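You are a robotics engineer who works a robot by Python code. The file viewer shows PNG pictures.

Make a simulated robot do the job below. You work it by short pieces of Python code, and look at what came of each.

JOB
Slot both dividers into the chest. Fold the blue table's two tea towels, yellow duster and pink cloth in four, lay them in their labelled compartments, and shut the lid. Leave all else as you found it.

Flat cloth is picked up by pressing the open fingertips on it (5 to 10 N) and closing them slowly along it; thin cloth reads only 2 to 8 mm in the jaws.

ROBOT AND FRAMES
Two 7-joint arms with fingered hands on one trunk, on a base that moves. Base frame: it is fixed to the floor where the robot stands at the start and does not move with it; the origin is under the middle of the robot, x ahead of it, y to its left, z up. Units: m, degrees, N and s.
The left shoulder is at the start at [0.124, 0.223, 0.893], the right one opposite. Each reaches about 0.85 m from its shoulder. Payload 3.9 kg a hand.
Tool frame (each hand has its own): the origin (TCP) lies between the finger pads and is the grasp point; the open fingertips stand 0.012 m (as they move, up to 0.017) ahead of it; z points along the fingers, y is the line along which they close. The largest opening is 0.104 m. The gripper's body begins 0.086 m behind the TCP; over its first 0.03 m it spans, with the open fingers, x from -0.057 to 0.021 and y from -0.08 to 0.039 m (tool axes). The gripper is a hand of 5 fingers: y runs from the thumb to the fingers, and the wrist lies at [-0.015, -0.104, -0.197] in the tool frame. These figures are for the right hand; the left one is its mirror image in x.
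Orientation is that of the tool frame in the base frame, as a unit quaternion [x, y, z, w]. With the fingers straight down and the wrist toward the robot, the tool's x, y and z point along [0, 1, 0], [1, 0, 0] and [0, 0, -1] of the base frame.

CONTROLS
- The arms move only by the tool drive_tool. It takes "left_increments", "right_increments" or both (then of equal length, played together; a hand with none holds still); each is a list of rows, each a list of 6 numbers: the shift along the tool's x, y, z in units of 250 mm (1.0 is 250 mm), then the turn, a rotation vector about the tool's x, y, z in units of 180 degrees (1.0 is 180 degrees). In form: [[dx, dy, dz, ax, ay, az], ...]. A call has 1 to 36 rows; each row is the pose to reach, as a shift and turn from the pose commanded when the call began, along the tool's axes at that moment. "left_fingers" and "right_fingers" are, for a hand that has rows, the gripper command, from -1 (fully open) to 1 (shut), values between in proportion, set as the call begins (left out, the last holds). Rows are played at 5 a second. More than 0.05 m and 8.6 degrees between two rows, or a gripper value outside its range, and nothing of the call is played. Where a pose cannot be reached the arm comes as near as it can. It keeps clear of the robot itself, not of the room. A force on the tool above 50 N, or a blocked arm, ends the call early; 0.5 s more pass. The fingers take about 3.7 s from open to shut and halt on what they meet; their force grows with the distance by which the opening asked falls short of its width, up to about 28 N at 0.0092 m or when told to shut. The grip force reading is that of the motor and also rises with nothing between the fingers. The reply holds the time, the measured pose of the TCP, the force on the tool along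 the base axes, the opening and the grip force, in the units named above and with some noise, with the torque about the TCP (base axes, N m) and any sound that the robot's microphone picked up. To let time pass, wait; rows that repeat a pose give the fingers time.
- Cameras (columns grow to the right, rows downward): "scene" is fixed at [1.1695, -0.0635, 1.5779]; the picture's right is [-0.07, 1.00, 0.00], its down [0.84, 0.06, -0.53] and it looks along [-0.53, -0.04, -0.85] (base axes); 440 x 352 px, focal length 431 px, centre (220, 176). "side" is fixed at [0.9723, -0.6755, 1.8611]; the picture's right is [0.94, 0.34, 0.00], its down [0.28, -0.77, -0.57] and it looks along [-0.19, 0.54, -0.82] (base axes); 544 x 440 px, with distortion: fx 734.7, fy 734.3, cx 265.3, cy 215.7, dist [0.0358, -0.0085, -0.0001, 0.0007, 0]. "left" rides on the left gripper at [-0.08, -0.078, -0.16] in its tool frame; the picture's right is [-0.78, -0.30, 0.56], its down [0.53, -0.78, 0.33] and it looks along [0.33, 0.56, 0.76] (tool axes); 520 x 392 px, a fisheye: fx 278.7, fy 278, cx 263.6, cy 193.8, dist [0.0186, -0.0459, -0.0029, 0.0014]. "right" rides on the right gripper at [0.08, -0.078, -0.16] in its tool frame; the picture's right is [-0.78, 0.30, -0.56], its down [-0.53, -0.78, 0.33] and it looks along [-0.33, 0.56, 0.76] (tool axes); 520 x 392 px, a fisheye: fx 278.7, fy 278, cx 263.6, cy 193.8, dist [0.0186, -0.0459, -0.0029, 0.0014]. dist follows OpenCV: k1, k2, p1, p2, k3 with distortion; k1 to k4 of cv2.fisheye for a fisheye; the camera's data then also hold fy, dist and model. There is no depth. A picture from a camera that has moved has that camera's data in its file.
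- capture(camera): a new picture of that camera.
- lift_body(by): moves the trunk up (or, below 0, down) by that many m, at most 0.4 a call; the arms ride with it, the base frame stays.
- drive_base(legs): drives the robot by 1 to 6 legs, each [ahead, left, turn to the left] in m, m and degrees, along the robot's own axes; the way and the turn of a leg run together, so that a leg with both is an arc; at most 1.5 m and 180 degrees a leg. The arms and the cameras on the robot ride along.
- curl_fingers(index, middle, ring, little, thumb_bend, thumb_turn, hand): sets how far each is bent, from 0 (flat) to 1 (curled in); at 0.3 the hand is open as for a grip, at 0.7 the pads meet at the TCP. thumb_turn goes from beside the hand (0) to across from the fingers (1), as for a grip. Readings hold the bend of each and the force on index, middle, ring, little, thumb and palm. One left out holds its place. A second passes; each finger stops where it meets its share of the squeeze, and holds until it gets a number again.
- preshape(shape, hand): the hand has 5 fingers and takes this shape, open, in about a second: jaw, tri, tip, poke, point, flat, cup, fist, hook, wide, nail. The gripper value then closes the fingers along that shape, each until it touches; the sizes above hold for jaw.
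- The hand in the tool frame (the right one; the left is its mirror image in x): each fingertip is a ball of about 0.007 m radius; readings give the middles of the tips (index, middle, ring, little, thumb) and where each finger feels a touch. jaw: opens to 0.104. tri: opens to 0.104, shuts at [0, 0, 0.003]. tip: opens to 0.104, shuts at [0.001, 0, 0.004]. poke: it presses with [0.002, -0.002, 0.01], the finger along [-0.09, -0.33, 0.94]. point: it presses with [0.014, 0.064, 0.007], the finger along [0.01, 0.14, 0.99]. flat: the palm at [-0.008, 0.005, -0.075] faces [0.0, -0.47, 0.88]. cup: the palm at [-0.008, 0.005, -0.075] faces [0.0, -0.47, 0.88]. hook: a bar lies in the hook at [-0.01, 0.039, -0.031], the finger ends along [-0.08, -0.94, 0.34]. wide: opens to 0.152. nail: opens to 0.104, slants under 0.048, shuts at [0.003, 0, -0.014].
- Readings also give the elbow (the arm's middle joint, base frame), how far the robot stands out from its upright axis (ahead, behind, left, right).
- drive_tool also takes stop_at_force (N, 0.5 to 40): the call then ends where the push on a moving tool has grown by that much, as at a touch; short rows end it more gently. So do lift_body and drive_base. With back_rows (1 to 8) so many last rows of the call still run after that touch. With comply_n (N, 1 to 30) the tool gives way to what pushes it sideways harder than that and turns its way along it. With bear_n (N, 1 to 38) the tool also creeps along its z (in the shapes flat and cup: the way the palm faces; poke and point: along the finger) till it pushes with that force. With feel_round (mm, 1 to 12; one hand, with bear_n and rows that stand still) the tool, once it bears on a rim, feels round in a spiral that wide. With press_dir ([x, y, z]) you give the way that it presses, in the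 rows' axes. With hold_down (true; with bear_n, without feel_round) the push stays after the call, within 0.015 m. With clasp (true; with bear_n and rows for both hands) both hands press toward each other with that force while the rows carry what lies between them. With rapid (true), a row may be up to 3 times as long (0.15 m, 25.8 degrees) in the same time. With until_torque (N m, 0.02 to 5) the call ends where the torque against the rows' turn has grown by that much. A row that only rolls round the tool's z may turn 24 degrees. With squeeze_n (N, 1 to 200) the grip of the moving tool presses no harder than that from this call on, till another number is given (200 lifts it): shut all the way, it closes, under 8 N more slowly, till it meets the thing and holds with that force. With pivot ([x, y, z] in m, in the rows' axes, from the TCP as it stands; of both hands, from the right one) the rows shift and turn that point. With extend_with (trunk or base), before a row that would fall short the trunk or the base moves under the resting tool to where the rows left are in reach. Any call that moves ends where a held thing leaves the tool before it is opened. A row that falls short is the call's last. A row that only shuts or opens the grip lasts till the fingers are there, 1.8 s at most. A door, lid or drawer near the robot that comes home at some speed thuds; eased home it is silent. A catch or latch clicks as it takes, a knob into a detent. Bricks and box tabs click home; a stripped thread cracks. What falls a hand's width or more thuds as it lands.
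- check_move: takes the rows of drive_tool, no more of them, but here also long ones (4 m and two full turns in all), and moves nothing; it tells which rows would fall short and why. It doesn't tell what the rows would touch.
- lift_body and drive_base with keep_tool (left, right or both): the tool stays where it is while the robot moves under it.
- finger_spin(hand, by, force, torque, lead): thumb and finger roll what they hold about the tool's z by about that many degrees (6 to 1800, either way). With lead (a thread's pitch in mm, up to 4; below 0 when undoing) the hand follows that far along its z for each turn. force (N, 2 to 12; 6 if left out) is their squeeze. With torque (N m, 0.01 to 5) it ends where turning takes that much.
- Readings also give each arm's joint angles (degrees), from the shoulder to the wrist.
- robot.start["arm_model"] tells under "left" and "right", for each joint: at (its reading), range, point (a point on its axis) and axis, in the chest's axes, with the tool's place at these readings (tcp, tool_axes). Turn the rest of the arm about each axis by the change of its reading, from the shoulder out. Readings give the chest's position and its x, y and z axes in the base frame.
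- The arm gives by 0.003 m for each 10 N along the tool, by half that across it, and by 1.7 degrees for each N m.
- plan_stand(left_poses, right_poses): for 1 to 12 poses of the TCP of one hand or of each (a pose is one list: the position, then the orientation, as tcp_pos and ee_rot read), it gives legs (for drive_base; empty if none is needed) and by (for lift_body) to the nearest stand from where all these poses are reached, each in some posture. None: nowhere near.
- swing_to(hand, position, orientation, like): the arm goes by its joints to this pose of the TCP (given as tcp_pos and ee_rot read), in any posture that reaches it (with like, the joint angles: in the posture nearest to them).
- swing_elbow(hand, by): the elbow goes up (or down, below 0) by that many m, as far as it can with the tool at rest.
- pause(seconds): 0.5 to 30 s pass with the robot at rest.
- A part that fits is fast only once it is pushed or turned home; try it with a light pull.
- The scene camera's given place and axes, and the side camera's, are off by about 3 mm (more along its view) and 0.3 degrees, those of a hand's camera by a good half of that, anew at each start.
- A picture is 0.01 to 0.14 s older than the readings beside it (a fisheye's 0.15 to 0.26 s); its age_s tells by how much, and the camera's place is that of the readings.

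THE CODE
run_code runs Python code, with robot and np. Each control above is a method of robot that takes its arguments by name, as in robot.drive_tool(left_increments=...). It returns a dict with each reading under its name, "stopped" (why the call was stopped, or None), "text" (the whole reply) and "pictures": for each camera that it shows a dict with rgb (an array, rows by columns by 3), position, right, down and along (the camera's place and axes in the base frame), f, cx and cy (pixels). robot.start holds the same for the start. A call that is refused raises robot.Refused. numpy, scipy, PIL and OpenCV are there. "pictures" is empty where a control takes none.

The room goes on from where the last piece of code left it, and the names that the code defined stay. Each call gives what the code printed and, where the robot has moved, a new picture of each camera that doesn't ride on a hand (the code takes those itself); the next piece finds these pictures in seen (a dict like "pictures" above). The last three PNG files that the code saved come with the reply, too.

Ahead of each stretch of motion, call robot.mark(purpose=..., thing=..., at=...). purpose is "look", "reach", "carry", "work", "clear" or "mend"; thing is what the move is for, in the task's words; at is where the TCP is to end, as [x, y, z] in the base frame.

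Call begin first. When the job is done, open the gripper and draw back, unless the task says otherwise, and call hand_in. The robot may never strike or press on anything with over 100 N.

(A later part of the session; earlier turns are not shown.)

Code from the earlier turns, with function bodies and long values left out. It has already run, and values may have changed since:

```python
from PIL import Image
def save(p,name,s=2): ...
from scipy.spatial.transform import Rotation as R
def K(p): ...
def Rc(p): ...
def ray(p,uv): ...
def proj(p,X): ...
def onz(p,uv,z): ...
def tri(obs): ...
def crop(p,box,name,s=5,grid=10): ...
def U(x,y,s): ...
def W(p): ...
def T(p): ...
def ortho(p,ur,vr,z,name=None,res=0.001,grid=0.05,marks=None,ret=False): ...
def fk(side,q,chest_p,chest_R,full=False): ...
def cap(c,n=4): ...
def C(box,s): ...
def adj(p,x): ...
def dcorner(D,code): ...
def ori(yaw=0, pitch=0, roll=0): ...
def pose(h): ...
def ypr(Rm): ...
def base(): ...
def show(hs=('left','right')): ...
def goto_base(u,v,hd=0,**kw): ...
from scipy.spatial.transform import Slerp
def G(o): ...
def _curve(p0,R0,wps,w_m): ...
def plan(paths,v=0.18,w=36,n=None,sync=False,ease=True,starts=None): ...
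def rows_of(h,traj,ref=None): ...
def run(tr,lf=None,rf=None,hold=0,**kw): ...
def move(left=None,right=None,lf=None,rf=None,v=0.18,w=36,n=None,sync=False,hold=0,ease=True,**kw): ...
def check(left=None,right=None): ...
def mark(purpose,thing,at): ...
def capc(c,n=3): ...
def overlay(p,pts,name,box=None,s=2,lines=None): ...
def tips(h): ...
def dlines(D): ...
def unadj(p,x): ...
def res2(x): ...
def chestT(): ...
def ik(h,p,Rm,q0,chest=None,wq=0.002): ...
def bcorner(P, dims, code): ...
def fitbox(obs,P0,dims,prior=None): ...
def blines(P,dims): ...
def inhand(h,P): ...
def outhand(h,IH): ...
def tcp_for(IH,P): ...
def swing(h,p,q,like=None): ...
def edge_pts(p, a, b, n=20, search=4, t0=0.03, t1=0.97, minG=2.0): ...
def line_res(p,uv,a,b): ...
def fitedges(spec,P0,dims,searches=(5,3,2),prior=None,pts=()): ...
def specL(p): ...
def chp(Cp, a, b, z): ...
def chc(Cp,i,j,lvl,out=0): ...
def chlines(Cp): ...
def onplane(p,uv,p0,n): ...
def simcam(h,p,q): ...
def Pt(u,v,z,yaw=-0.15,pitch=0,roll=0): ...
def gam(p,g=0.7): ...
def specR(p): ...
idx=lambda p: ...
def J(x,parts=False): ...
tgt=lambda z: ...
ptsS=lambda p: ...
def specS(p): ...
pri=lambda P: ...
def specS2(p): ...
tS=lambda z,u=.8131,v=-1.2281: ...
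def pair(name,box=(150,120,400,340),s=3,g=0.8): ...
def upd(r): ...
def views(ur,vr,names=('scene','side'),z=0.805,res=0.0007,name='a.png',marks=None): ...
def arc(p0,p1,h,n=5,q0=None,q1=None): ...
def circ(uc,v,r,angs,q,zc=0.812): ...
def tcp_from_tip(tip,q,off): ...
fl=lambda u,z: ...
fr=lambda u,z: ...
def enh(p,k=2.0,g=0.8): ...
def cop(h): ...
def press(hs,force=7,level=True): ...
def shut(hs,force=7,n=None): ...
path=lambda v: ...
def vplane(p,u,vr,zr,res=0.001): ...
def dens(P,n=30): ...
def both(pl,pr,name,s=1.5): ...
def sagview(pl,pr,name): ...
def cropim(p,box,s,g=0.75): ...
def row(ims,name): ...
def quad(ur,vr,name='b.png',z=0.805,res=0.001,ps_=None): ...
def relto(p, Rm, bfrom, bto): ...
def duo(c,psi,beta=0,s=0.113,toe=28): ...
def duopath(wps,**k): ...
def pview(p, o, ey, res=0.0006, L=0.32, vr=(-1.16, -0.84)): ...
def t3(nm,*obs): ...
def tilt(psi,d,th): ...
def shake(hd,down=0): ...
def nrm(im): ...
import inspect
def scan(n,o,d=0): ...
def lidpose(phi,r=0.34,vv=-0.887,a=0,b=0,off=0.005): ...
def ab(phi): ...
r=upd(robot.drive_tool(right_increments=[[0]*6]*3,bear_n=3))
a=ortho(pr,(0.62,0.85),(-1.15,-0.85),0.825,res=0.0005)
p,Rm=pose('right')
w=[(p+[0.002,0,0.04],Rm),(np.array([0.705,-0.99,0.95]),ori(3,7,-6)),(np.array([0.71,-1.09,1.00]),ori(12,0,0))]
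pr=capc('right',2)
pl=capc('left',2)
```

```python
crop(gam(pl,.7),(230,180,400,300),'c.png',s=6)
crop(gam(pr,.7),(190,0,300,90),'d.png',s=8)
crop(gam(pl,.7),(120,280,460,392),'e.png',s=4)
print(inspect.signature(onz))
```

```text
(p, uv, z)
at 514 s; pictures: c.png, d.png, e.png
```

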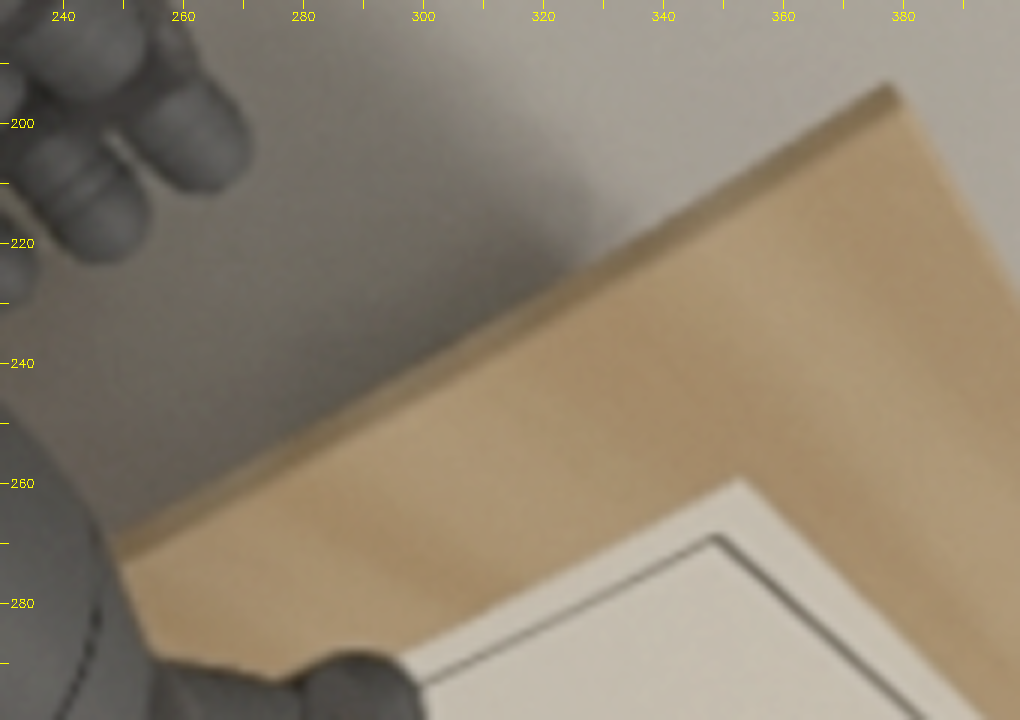

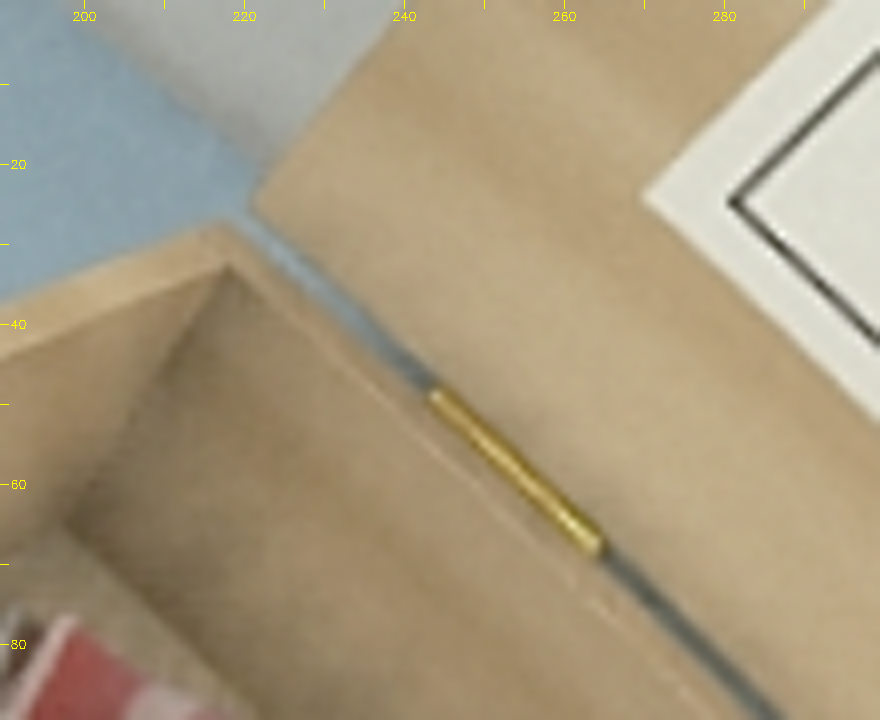

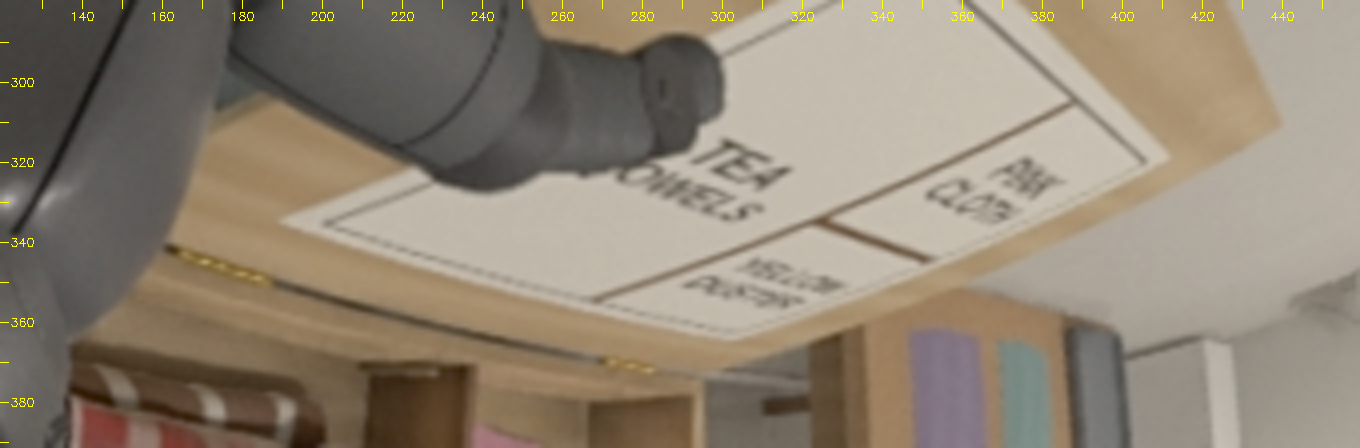

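```python
A=t3('label BL',(pl,(189,334.5)),(pr,(269.8,23.7)))
t3('frame BL',(pl,(200.5,335.5)),(pr,(281,24.5)))
B=t3('T',(pl,(324.3,334.3)),(pr,(416.5,57.5)))
Cc=t3('frame TR',(pl,(405.5,319)),(pr,(513.5,91.5)))
t3('frame topT',(pl,(387.5,305)),(pr,(469,17.5)))
t3('frame botT',(pl,(268,354)),(pr,(356.5,101)))
t3('hinge a',(pl,(164,343)),(pr,(243.5,48.7)))
t3('hinge b',(pl,(187,349.5)),(pr,(264.5,68)))
def rayT(p,uv):
    o=T(np.array(p['position'])); X=T(onz(p,uv,o[2]-0.1)); d=X-o
    if d@T(np.array(p['along']))<0: d=-d
    return o,d/np.linalg.norm(d)
for nm,uv in (('TL inner',(379.7,196.8)),('TL outer',(377.5,192.7)),('edge inner',(250,273.5)),('edge outer',(249,269)),('TR',(439.5,310))):
    o,d=rayT(pl,uv)
    for vv in ((-0.865,-0.870) if nm!='TR' else (-1.339,)):
        X=o+d*(vv-o[1])/d[1]; print(nm,X.round(4),'r',np.hypot(X[0]-1.018,X[2]-0.901).round(4),'phi',np.degrees(np.arctan2(X[2]-0.901,1.018-X[0])).round(1))
print(T(onz(pr,(399,390),0.8)), T(onz(pr,(217,27),0.9)), T(onz(pr,(0,163),0.9)))
print(T(onz(pl,(325,388),0.8)),T(onz(pl,(325,365),0.8)))
```

```text
label BL [ 1.0293 -0.9338  0.965 ] [(np.float64(-0.4), np.float64(0.1)), (np.float64(0.4), np.float64(-0.0))]
frame BL [ 1.0308 -0.948   0.9767] [(np.float64(-0.2), np.float64(0.1)), (np.float64(0.3), np.float64(-0.0))]
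T [ 1.0534 -1.1208  1.1017] [(np.float64(-0.7), np.float64(0.1)), (np.float64(0.7), np.float64(-0.1))]
frame TR [ 1.0774 -1.2589  1.2268] [(np.float64(-0.1), np.float64(0.0)), (np.float64(0.1), np.float64(-0.0))]
frame topT [ 1.075  -1.1177  1.2236] [(np.float64(-1.2), np.float64(0.1)), (np.float64(1.0), np.float64(-0.2))]
frame botT [ 1.032  -1.1192  0.9788] [(np.float64(-0.1), np.float64(0.0)), (np.float64(0.1), np.float64(-0.0))]
hinge a [ 1.016  -0.9295  0.9028] [(np.float64(-0.2), np.float64(0.1)), (np.float64(0.2), np.float64(-0.0))]
hinge b [ 1.0171 -0.9789  0.9034] [(np.float64(-0.4), np.float64(0.1)), (np.float64(0.5), np.float64(-0.0))]
TL inner [ 1.0876 -0.865   1.2987] r 0.4037 phi 99.9
TL inner [ 1.0917 -0.87    1.298 ] r 0.4038 phi 100.5
TL outer [ 1.0931 -0.865   1.298 ] r 0.404 phi 100.7
TL outer [ 1.0974 -0.87    1.2972] r 0.4041 phi 101.3
edge inner [ 1.0604 -0.865   1.1495] r 0.2521 phi 99.7
edge inner [ 1.0639 -0.87    1.1449] r 0.2482 phi 100.6
edge outer [ 1.0664 -0.865   1.1476] r 0.2513 phi 101.1
edge outer [ 1.07   -0.87    1.1431] r 0.2476 phi 102.1
TR [ 1.0901 -1.339   1.2986] r 0.4041 phi 100.3
[ 0.7568 -1.7081  0.8   ] [ 1.0148 -0.8668  0.9   ] [ 0.6254 -0.8683  0.9   ]
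[ 0.988 -1.716  0.8  ] [ 1.0887 -1.7233  0.8   ]
at 514 s; pictures: none, as the robot has not moved
```

```python
HU,HZ=1.018,0.902
RR=0.355
pg,Rg=lidpose(100.4,r=RR,vv=-0.890,a=0,b=18,off=0.003)
wl=[(pg+[-0.012,0.068,-0.002],Rg),(pg+[0,0.035,0],Rg),(pg,Rg)]
wr=[(np.array([0.71,-1.25,1.01]),ori(30)),(np.array([0.68,-1.39,1.01]),ori(50)),(np.array([0.64,-1.46,1.00]),ori(62))]
r=check(left=wl,right=wr)
if 'every row' in r['text']:
    mark('reach','lid',pg)
    move(left=wl,right=wr,lf=G(0.04),rf=G(0.08))
    show()
    pl=capc('left',2); pr=capc('right',2); both(pl,pr,'now.png')
    print(tips('left').round(3))
```

```text
every row is in reach
left fingertips at the last pose, as now bent (base frame): [[1.331, -0.515, 1.249], [1.328, -0.515, 1.233], [1.323, -0.514, 1.216], [1.314, -0.503, 1.202], [1.269, -0.557, 1.256]]
right fingertips at the last pose, as now bent (base frame): [[1.038, -1.186, 0.995], [1.054, -1.189, 0.995], [1.071, -1.193, 0.999], [1.086, -1.193, 1.011], [1.035, -1.231, 0.996]]
t 518.1 stopped: None | base [ 0.3259 -0.9967  0.3   ] chest [ 0.2993 -1.0003  1.2112] [-0.326, 0.065]
  left [ 1.0849 -0.889   1.2499] ypr [ 18.4   9.9 -86.6] F [-0.  -0.4  0.2] M [ 0.09 -0.02  0.13] open 0.0396 ff [0.1, 0.0, 0.0, 0.1, 0.0, 0.1] 
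     q [92.6, 27.2, -80.7, 49.0, 124.2, -22.1, 56.2] elb [ 0.637  -0.6423  1.223 ]
  right [ 0.6409 -1.4601  0.999 ] ypr [62.  -0.4 -0.1] F [ 0.  -0.3  0. ] M [ 0.03 -0.01  0.  ] open 0.0813 ff [0.0, 0.0, 0.1, 0.0, 0.0, 0.0] 
     q [100.3, 100.6, -100.1, 101.9, 121.6, -72.0, -66.1] elb [ 0.3006 -1.5475  1.201 ]
[[ 1.111 -0.885  1.252]
 [ 1.109 -0.884  1.234]
 [ 1.106 -0.88   1.217]
 [ 1.102 -0.868  1.204]
 [ 1.059 -0.9    1.255]]
at 518 s; pictures: scene, side, now.png
```

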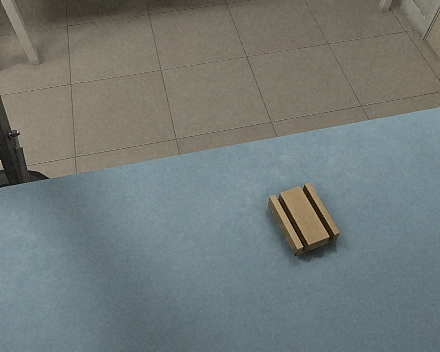

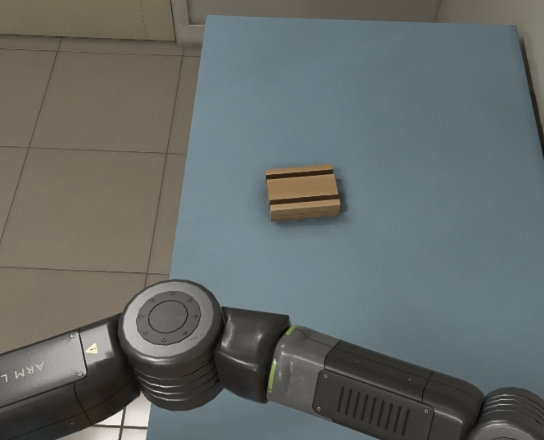

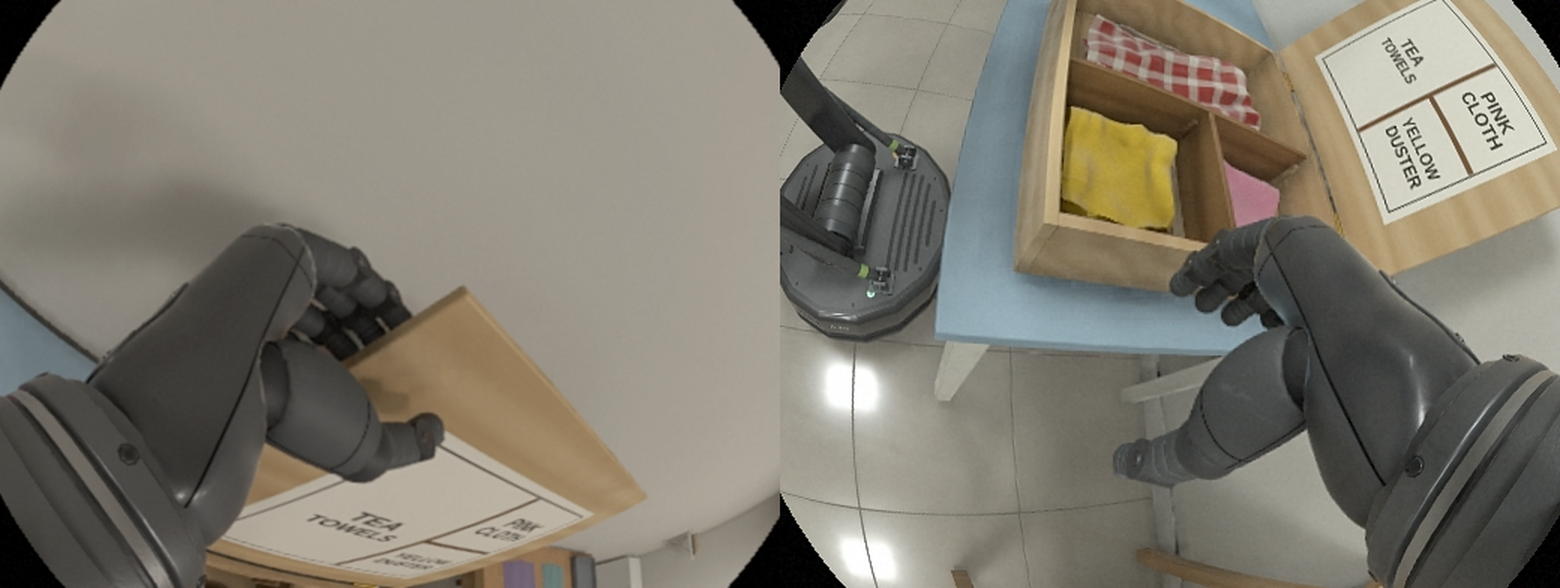

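```python
def lp(f,vv=-0.890,r=None):
    a,b=ab(f); return lidpose(f,r=r or RR,vv=vv,a=a,b=b,off=0.003)
w=[lp(f) for f in np.linspace(100.4,60,9)[1:]]
mark('work','lid',w[-1][0])
move(left=w,lf=G(0.014),v=0.10,w=30)
show(['left']); print(tips('left').round(3))
pl=capc('left',2); pr=capc('right',2); both(pl,pr,'now.png')
```

```text
t 521.3 stopped: stopped in row 14 (left hand): the held thing left the tool; the commanded pose is now the measured one | base [ 0.3259 -0.9967  0.3   ] chest [ 0.2977 -0.9996  1.2118] [-0.326, 0.065]
  left [ 0.8492 -0.8899  1.216 ] ypr [  4.1 -29.1 -82.2] F [-0.7  0.3 -0.2] M [ 0.09 -0.04  0.05] open 0.0141 ff [0.0, 0.0, 0.0, 0.0, 1.1, 0.0] 
     q [50.0, 51.6, -41.6, 106.2, 119.9, -12.0, 14.3] elb [ 0.5073 -0.5263  1.083 ]
[[ 0.86  -0.893  1.228]
 [ 0.867 -0.891  1.213]
 [ 0.875 -0.884  1.2  ]
 [ 0.882 -0.869  1.188]
 [ 0.836 -0.894  1.208]]
at 521 s; pictures: scene, side, now.png
```

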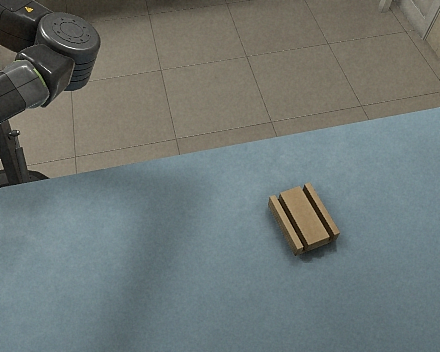

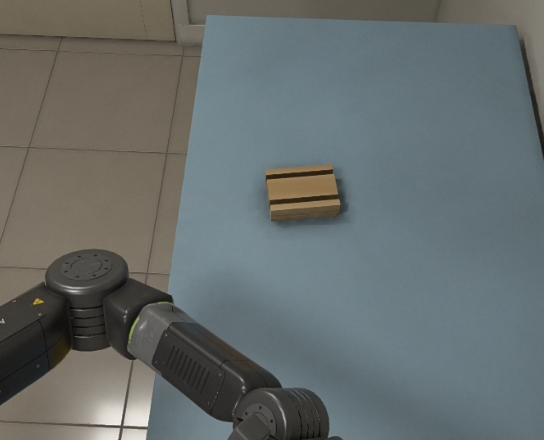

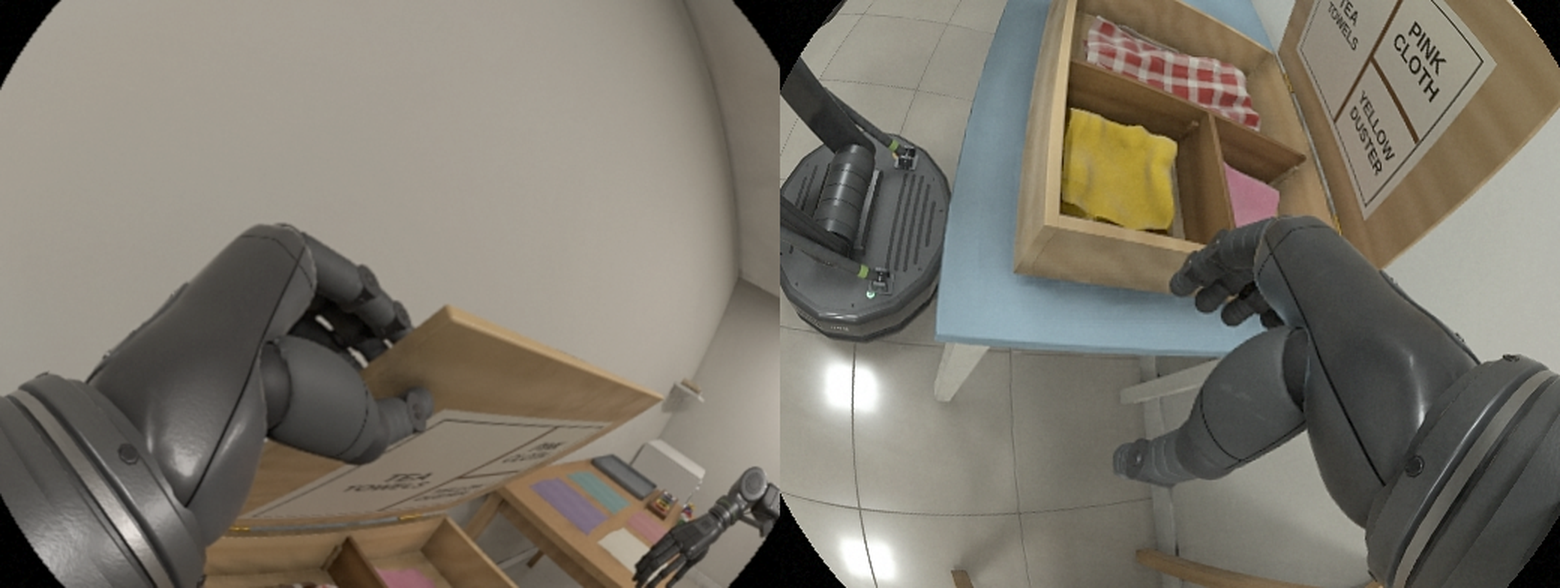

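```python
p,_=pose('left'); f0=np.degrees(np.arctan2(p[2]-HZ,HU-p[0])); print(f0)
w=[lp(f) for f in np.linspace(f0,5.0,11)[1:]]
r=check(left=w)
if 'every row' in r['text']:
    mark('work','lid',w[-1][0])
    move(left=w,v=0.11,w=30)
    show(['left']); print(tips('left').round(3))
    pl=capc('left',2); pr=capc('right',2); both(pl,pr,'now.png')
```

```text
61.74312608904615
every row is in reach
left fingertips at the last pose, as now bent (base frame): [[0.899, -0.666, 0.948], [0.912, -0.655, 0.946], [0.922, -0.641, 0.947], [0.926, -0.623, 0.951], [0.894, -0.655, 0.919]]
t 525.2 stopped: None | base [ 0.3259 -0.9967  0.3   ] chest [ 0.297  -1.0003  1.2115] [-0.326, 0.065]
  left [ 0.6639 -0.8903  0.9352] ypr [-54.3 -69.3 -12.9] F [ 0.2 -0.6 -2.7] M [ 0.07 -0.03 -0.01] open 0.0141 ff [0.1, 0.0, 0.0, 0.0, 2.9, 0.0] 
     q [-12.4, 19.0, 1.7, 107.0, 126.2, -61.6, -90.6] elb [ 0.285  -0.6685  0.906 ]
[[ 0.663 -0.9    0.948]
 [ 0.678 -0.893  0.946]
 [ 0.692 -0.884  0.947]
 [ 0.702 -0.867  0.951]
 [ 0.662 -0.889  0.921]]
at 525 s; pictures: scene, side, now.png
```

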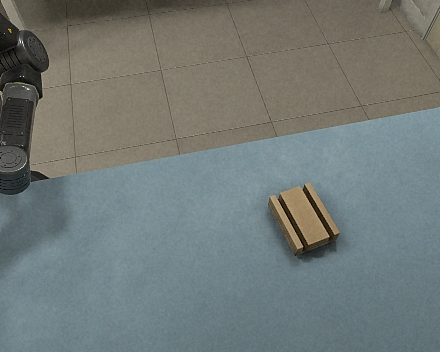

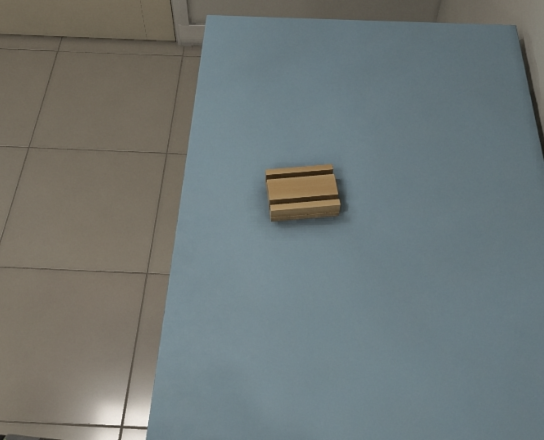

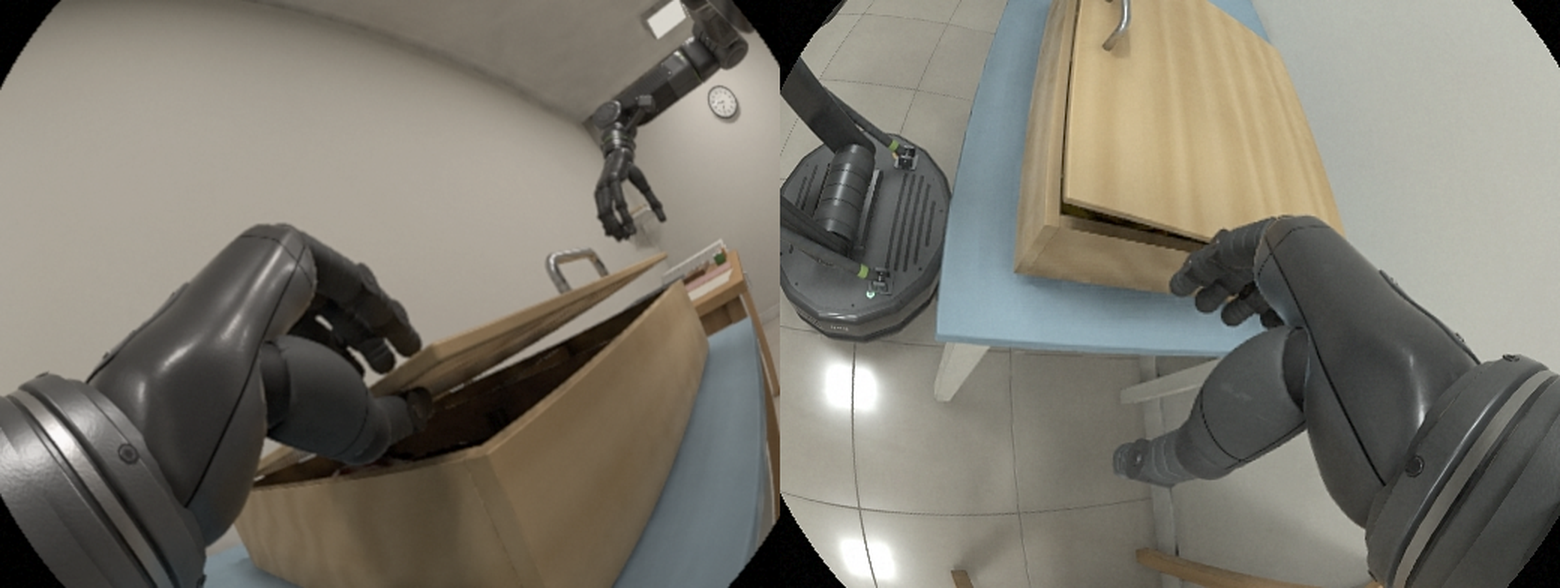

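```python
crop(gam(pl,.55),(200,200,380,340),'c.png',s=6)
print(T(np.array(pl['position'])))
P=[[0.662,-0.889,0.921],[0.662,-0.867,0.900],[0.662,-0.879,0.900],[0.613,-0.867,0.900],[0.70,-0.867,0.9]]
print(proj(pl,W(np.array(P))).round(1))
```

```text
[ 0.5187 -0.7617  0.9256]
[[277.4 266.2]
 [267.3 307.1]
 [280.2 299.7]
 [324.8 292.1]
 [236.9 313.7]]
at 525 s; pictures: c.png
```

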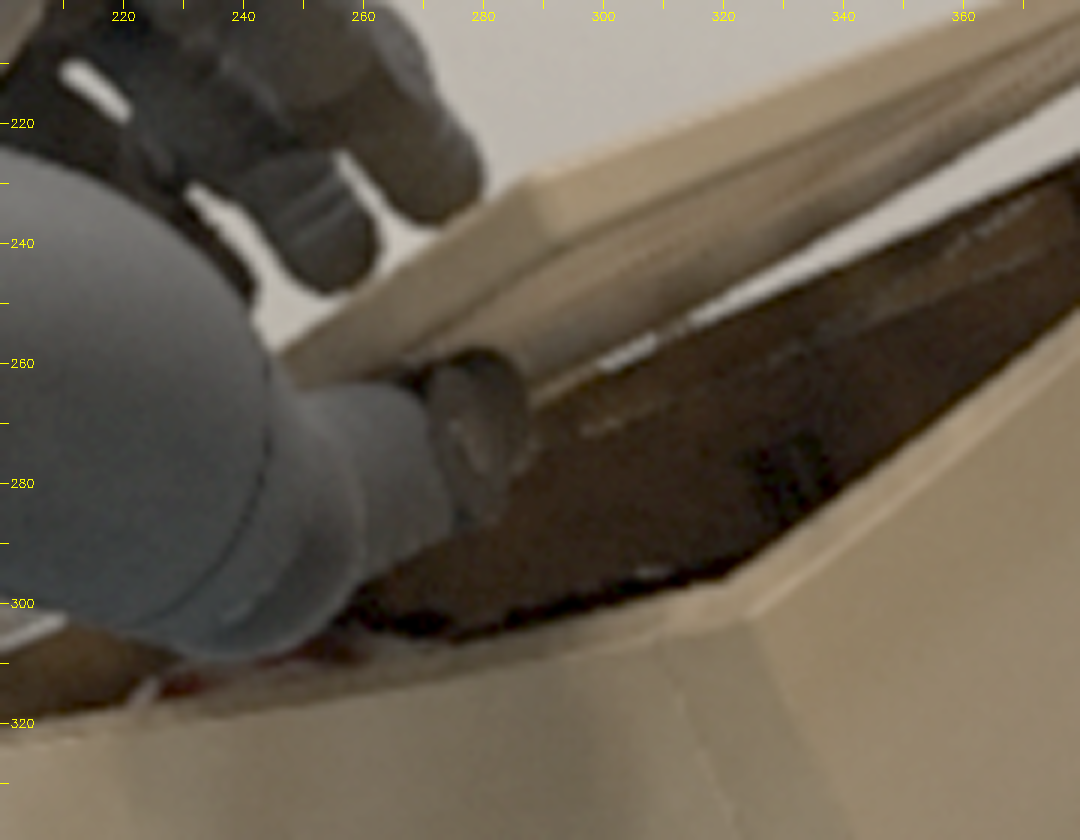

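```python
p,Rm=pose('left'); th=tips('left')[4]
path=[(-0.878,0.9135),(-0.868,0.9075),(-0.8625,0.9025),(-0.859,0.896),(-0.852,0.893)]
w=[(p+np.array([0,a-th[1],b-th[2]]),Rm) for a,b in path]
mark('work','lid',w[-1][0])
r=move(left=w,n=18,stop_at_force=9)
show(['left']); print(tips('left').round(3)); print([l for l in r['text'].split('\n') if 'sound' in l.lower() or 'mic' in l.lower()])
pl=capc('left',2); pr=capc('right',2); both(pl,pr,'now.png')
```

```text
t 530.0 stopped: None | base [ 0.3259 -0.9967  0.3   ] chest [ 0.2967 -1.0002  1.2115] [-0.326, 0.065]
  left [ 0.6657 -0.8534  0.9073] ypr [-54.3 -69.3 -12.9] F [ 0.3 -0.2  0.1] M [ 0.05 -0.04  0.03] open 0.0147 ff [0.0, 0.0, 0.0, 0.0, 0.0, 0.0] 
     q [-11.8, 19.9, 5.3, 99.1, 129.6, -68.7, -94.5] elb [ 0.288  -0.6621  0.907 ]
  ! heard: thud
[[ 0.665 -0.863  0.92 ]
 [ 0.68  -0.856  0.918]
 [ 0.694 -0.847  0.919]
 [ 0.704 -0.83   0.923]
 [ 0.664 -0.852  0.893]]
[]
at 530 s; pictures: scene, side, now.png
```

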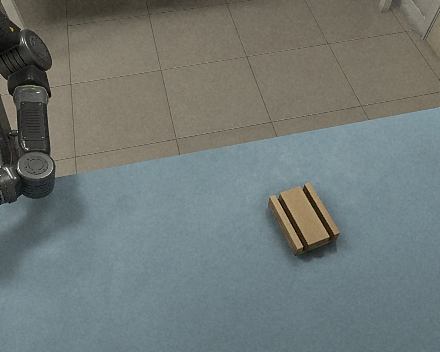

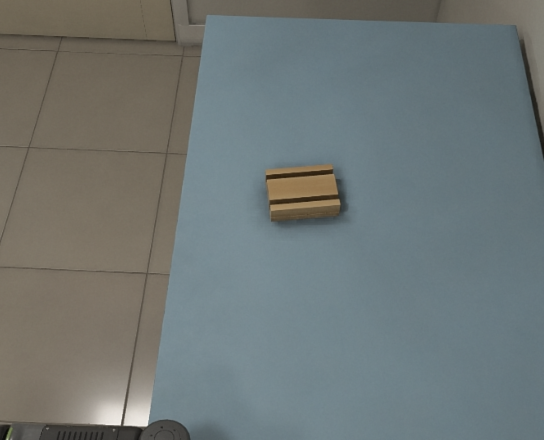

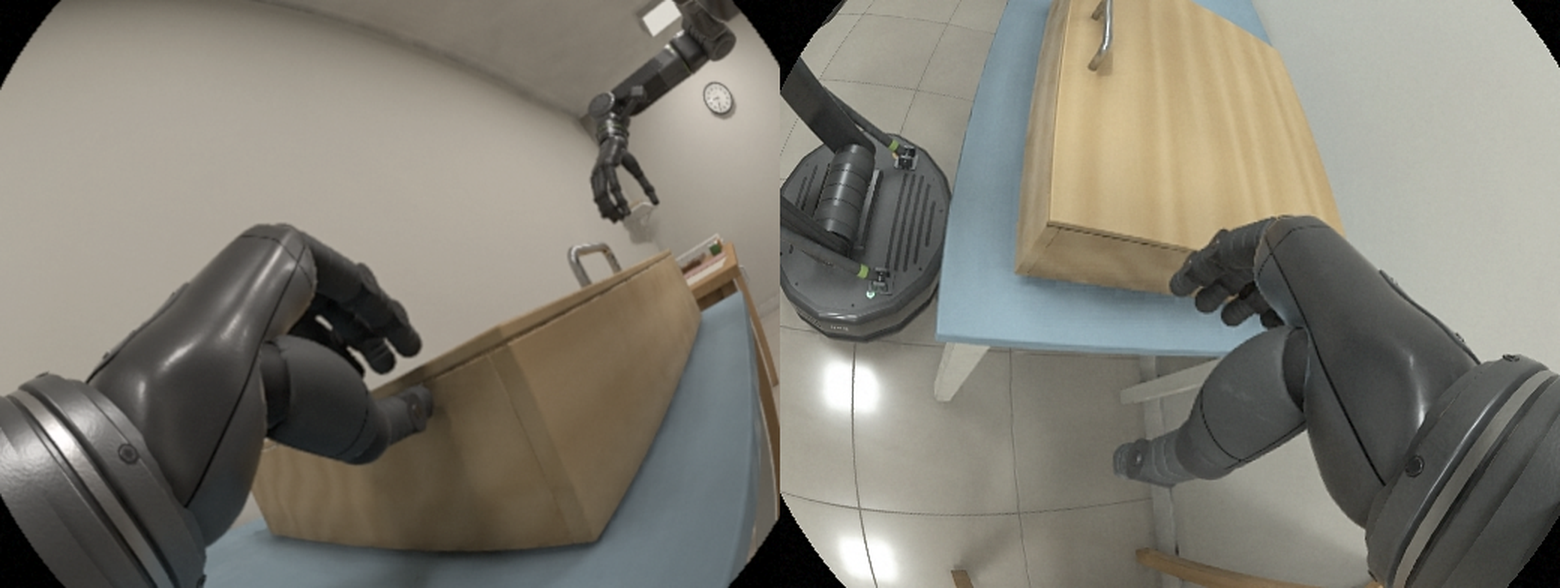

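```python
p,Rm=pose('left'); pr_,Rr_=pose('right')
R2=ori(-50,-42,-6)
sl=Slerp([0,1],R.from_matrix([Rm,R2]))
wl=[(p+[-0.008,0.045,0.015],sl(0.1).as_matrix()),(np.array([0.64,-0.69,1.02]),R2)]
wr=[(pr_+[-0.005,-0.01,0.012],Rr_),(pr_+[-0.02,-0.04,0.05],Rr_)]
r=check(left=wl,right=wr)
if 'every row' in r['text']:
    mark('clear','lid',wl[-1][0])
    move(left=wl,right=wr,lf=-1,rf=-1,v=0.10,sync=True,hold=2)
    show()
    pl=capc('left',2); pr=capc('right',2); both(pl,pr,'now.png')
    row([cropim(pr,(140,0,400,210),4)],'r.png')
    row([cropim(pl,(240,120,520,392),3.5)],'l.png')
```

```text
every row is in reach
left fingertips at the last pose, as now bent (base frame): [[0.821, -0.485, 1.027], [0.831, -0.471, 1.025], [0.84, -0.456, 1.028], [0.842, -0.439, 1.037], [0.806, -0.468, 1.008]]
right fingertips at the last pose, as now bent (base frame): [[1.035, -1.206, 1.045], [1.052, -1.209, 1.046], [1.069, -1.212, 1.049], [1.083, -1.214, 1.065], [1.023, -1.3, 1.046]]
t 533.9 stopped: None | base [ 0.3259 -0.9967  0.3   ] chest [ 0.2963 -0.9993  1.2117] [-0.326, 0.065]
  left [ 0.64   -0.6894  1.0197] ypr [-49.9 -42.3  -6. ] F [ 0.3 -0.1  0.3] M [0.06 0.02 0.  ] open 0.0975 ff [0.0, 0.1, 0.1, 0.1, 0.1, 0.0] 
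     q [-32.3, 49.6, 38.2, 119.2, 128.2, -58.4, -62.4] elb [ 0.2379 -0.5182  1.034 ]
  right [ 0.6212 -1.5001  1.0493] ypr [62.  -0.4 -0.2] F [-0.3 -0.2 -0.1] M [ 0.02 -0.04 -0.03] open 0.0963 ff [0.1, 0.0, 0.0, 0.0, 0.0, 0.0] 
     q [102.5, 102.3, -92.6, 95.7, 122.9, -84.2, -67.5] elb [ 0.2908 -1.5456  1.201 ]
at 536 s; pictures: scene, side, now.png, r.png, l.png
```

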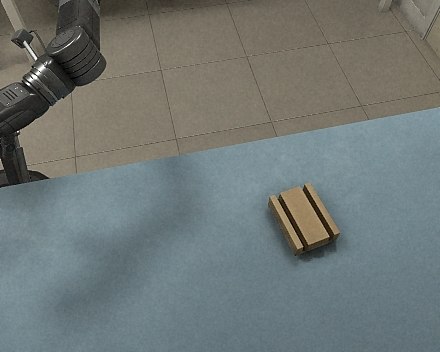

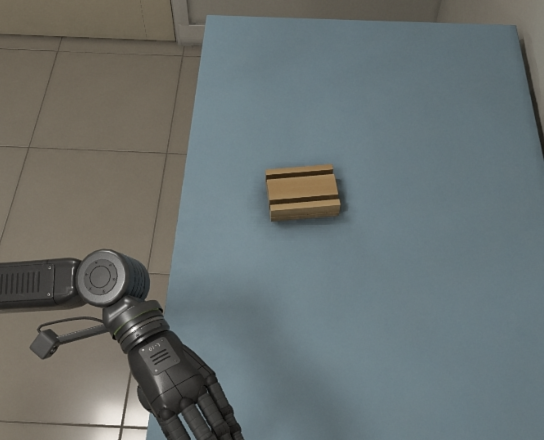

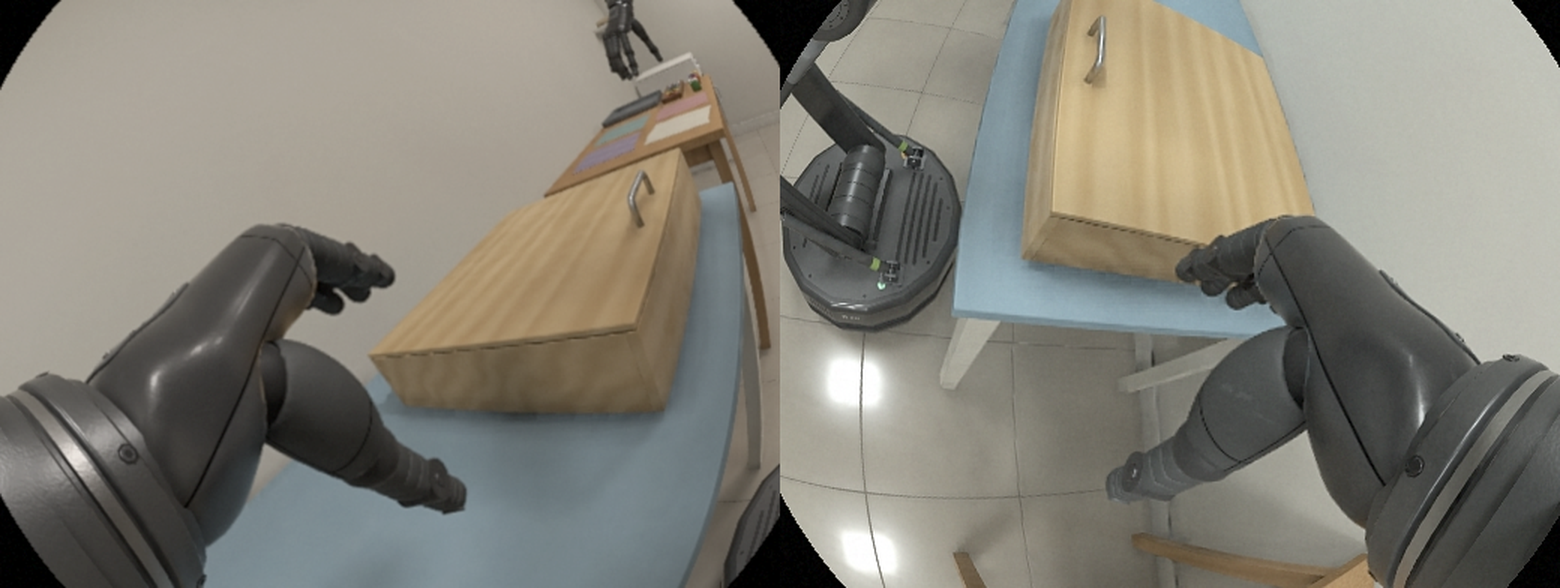

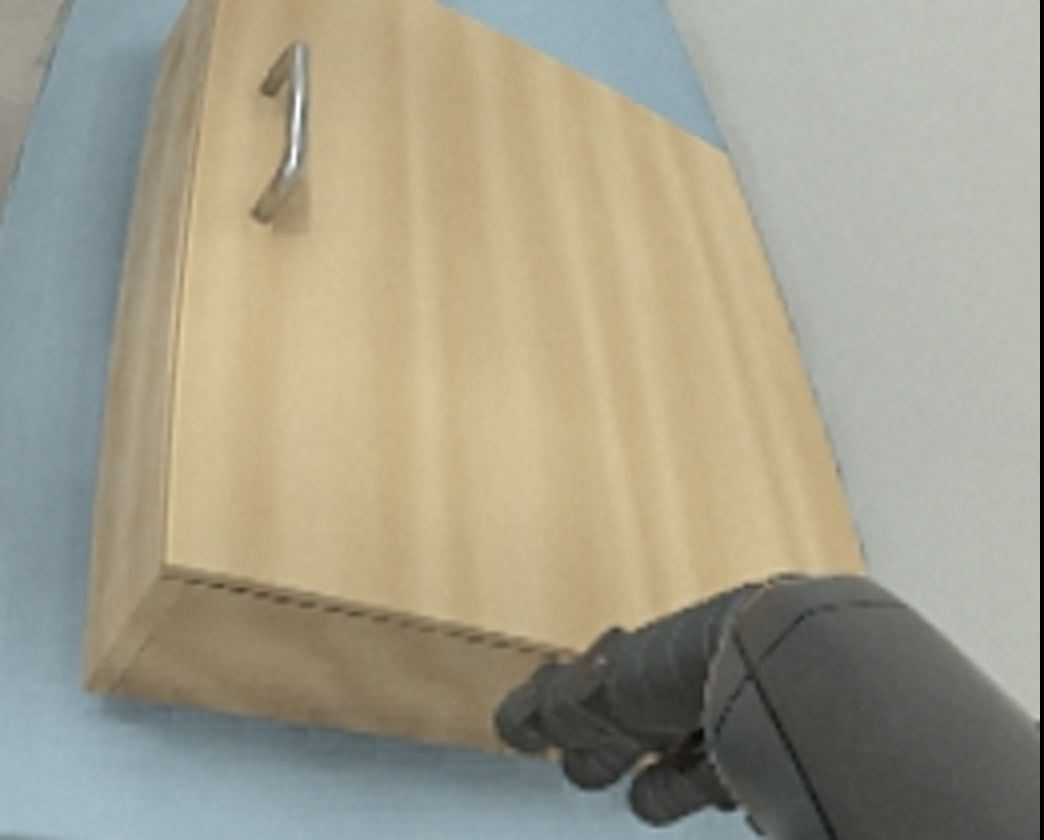

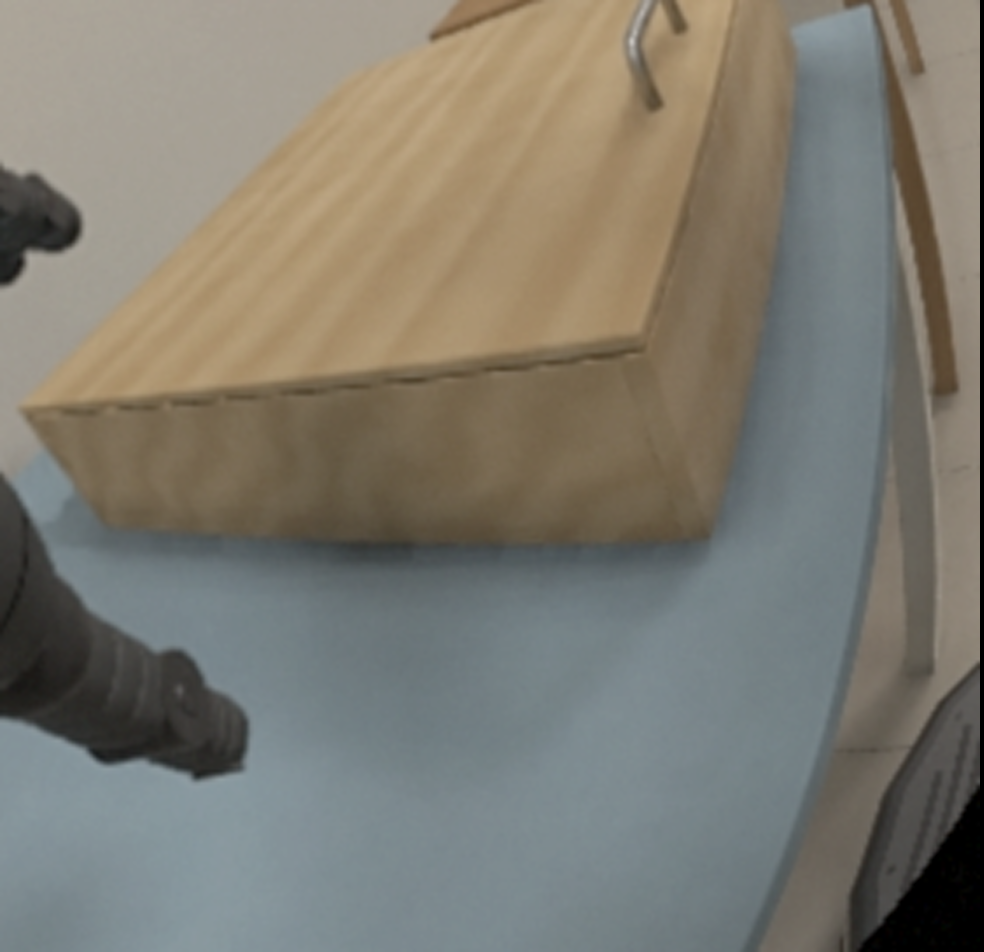

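Request:
hand_in()

```text
Handed in.
```

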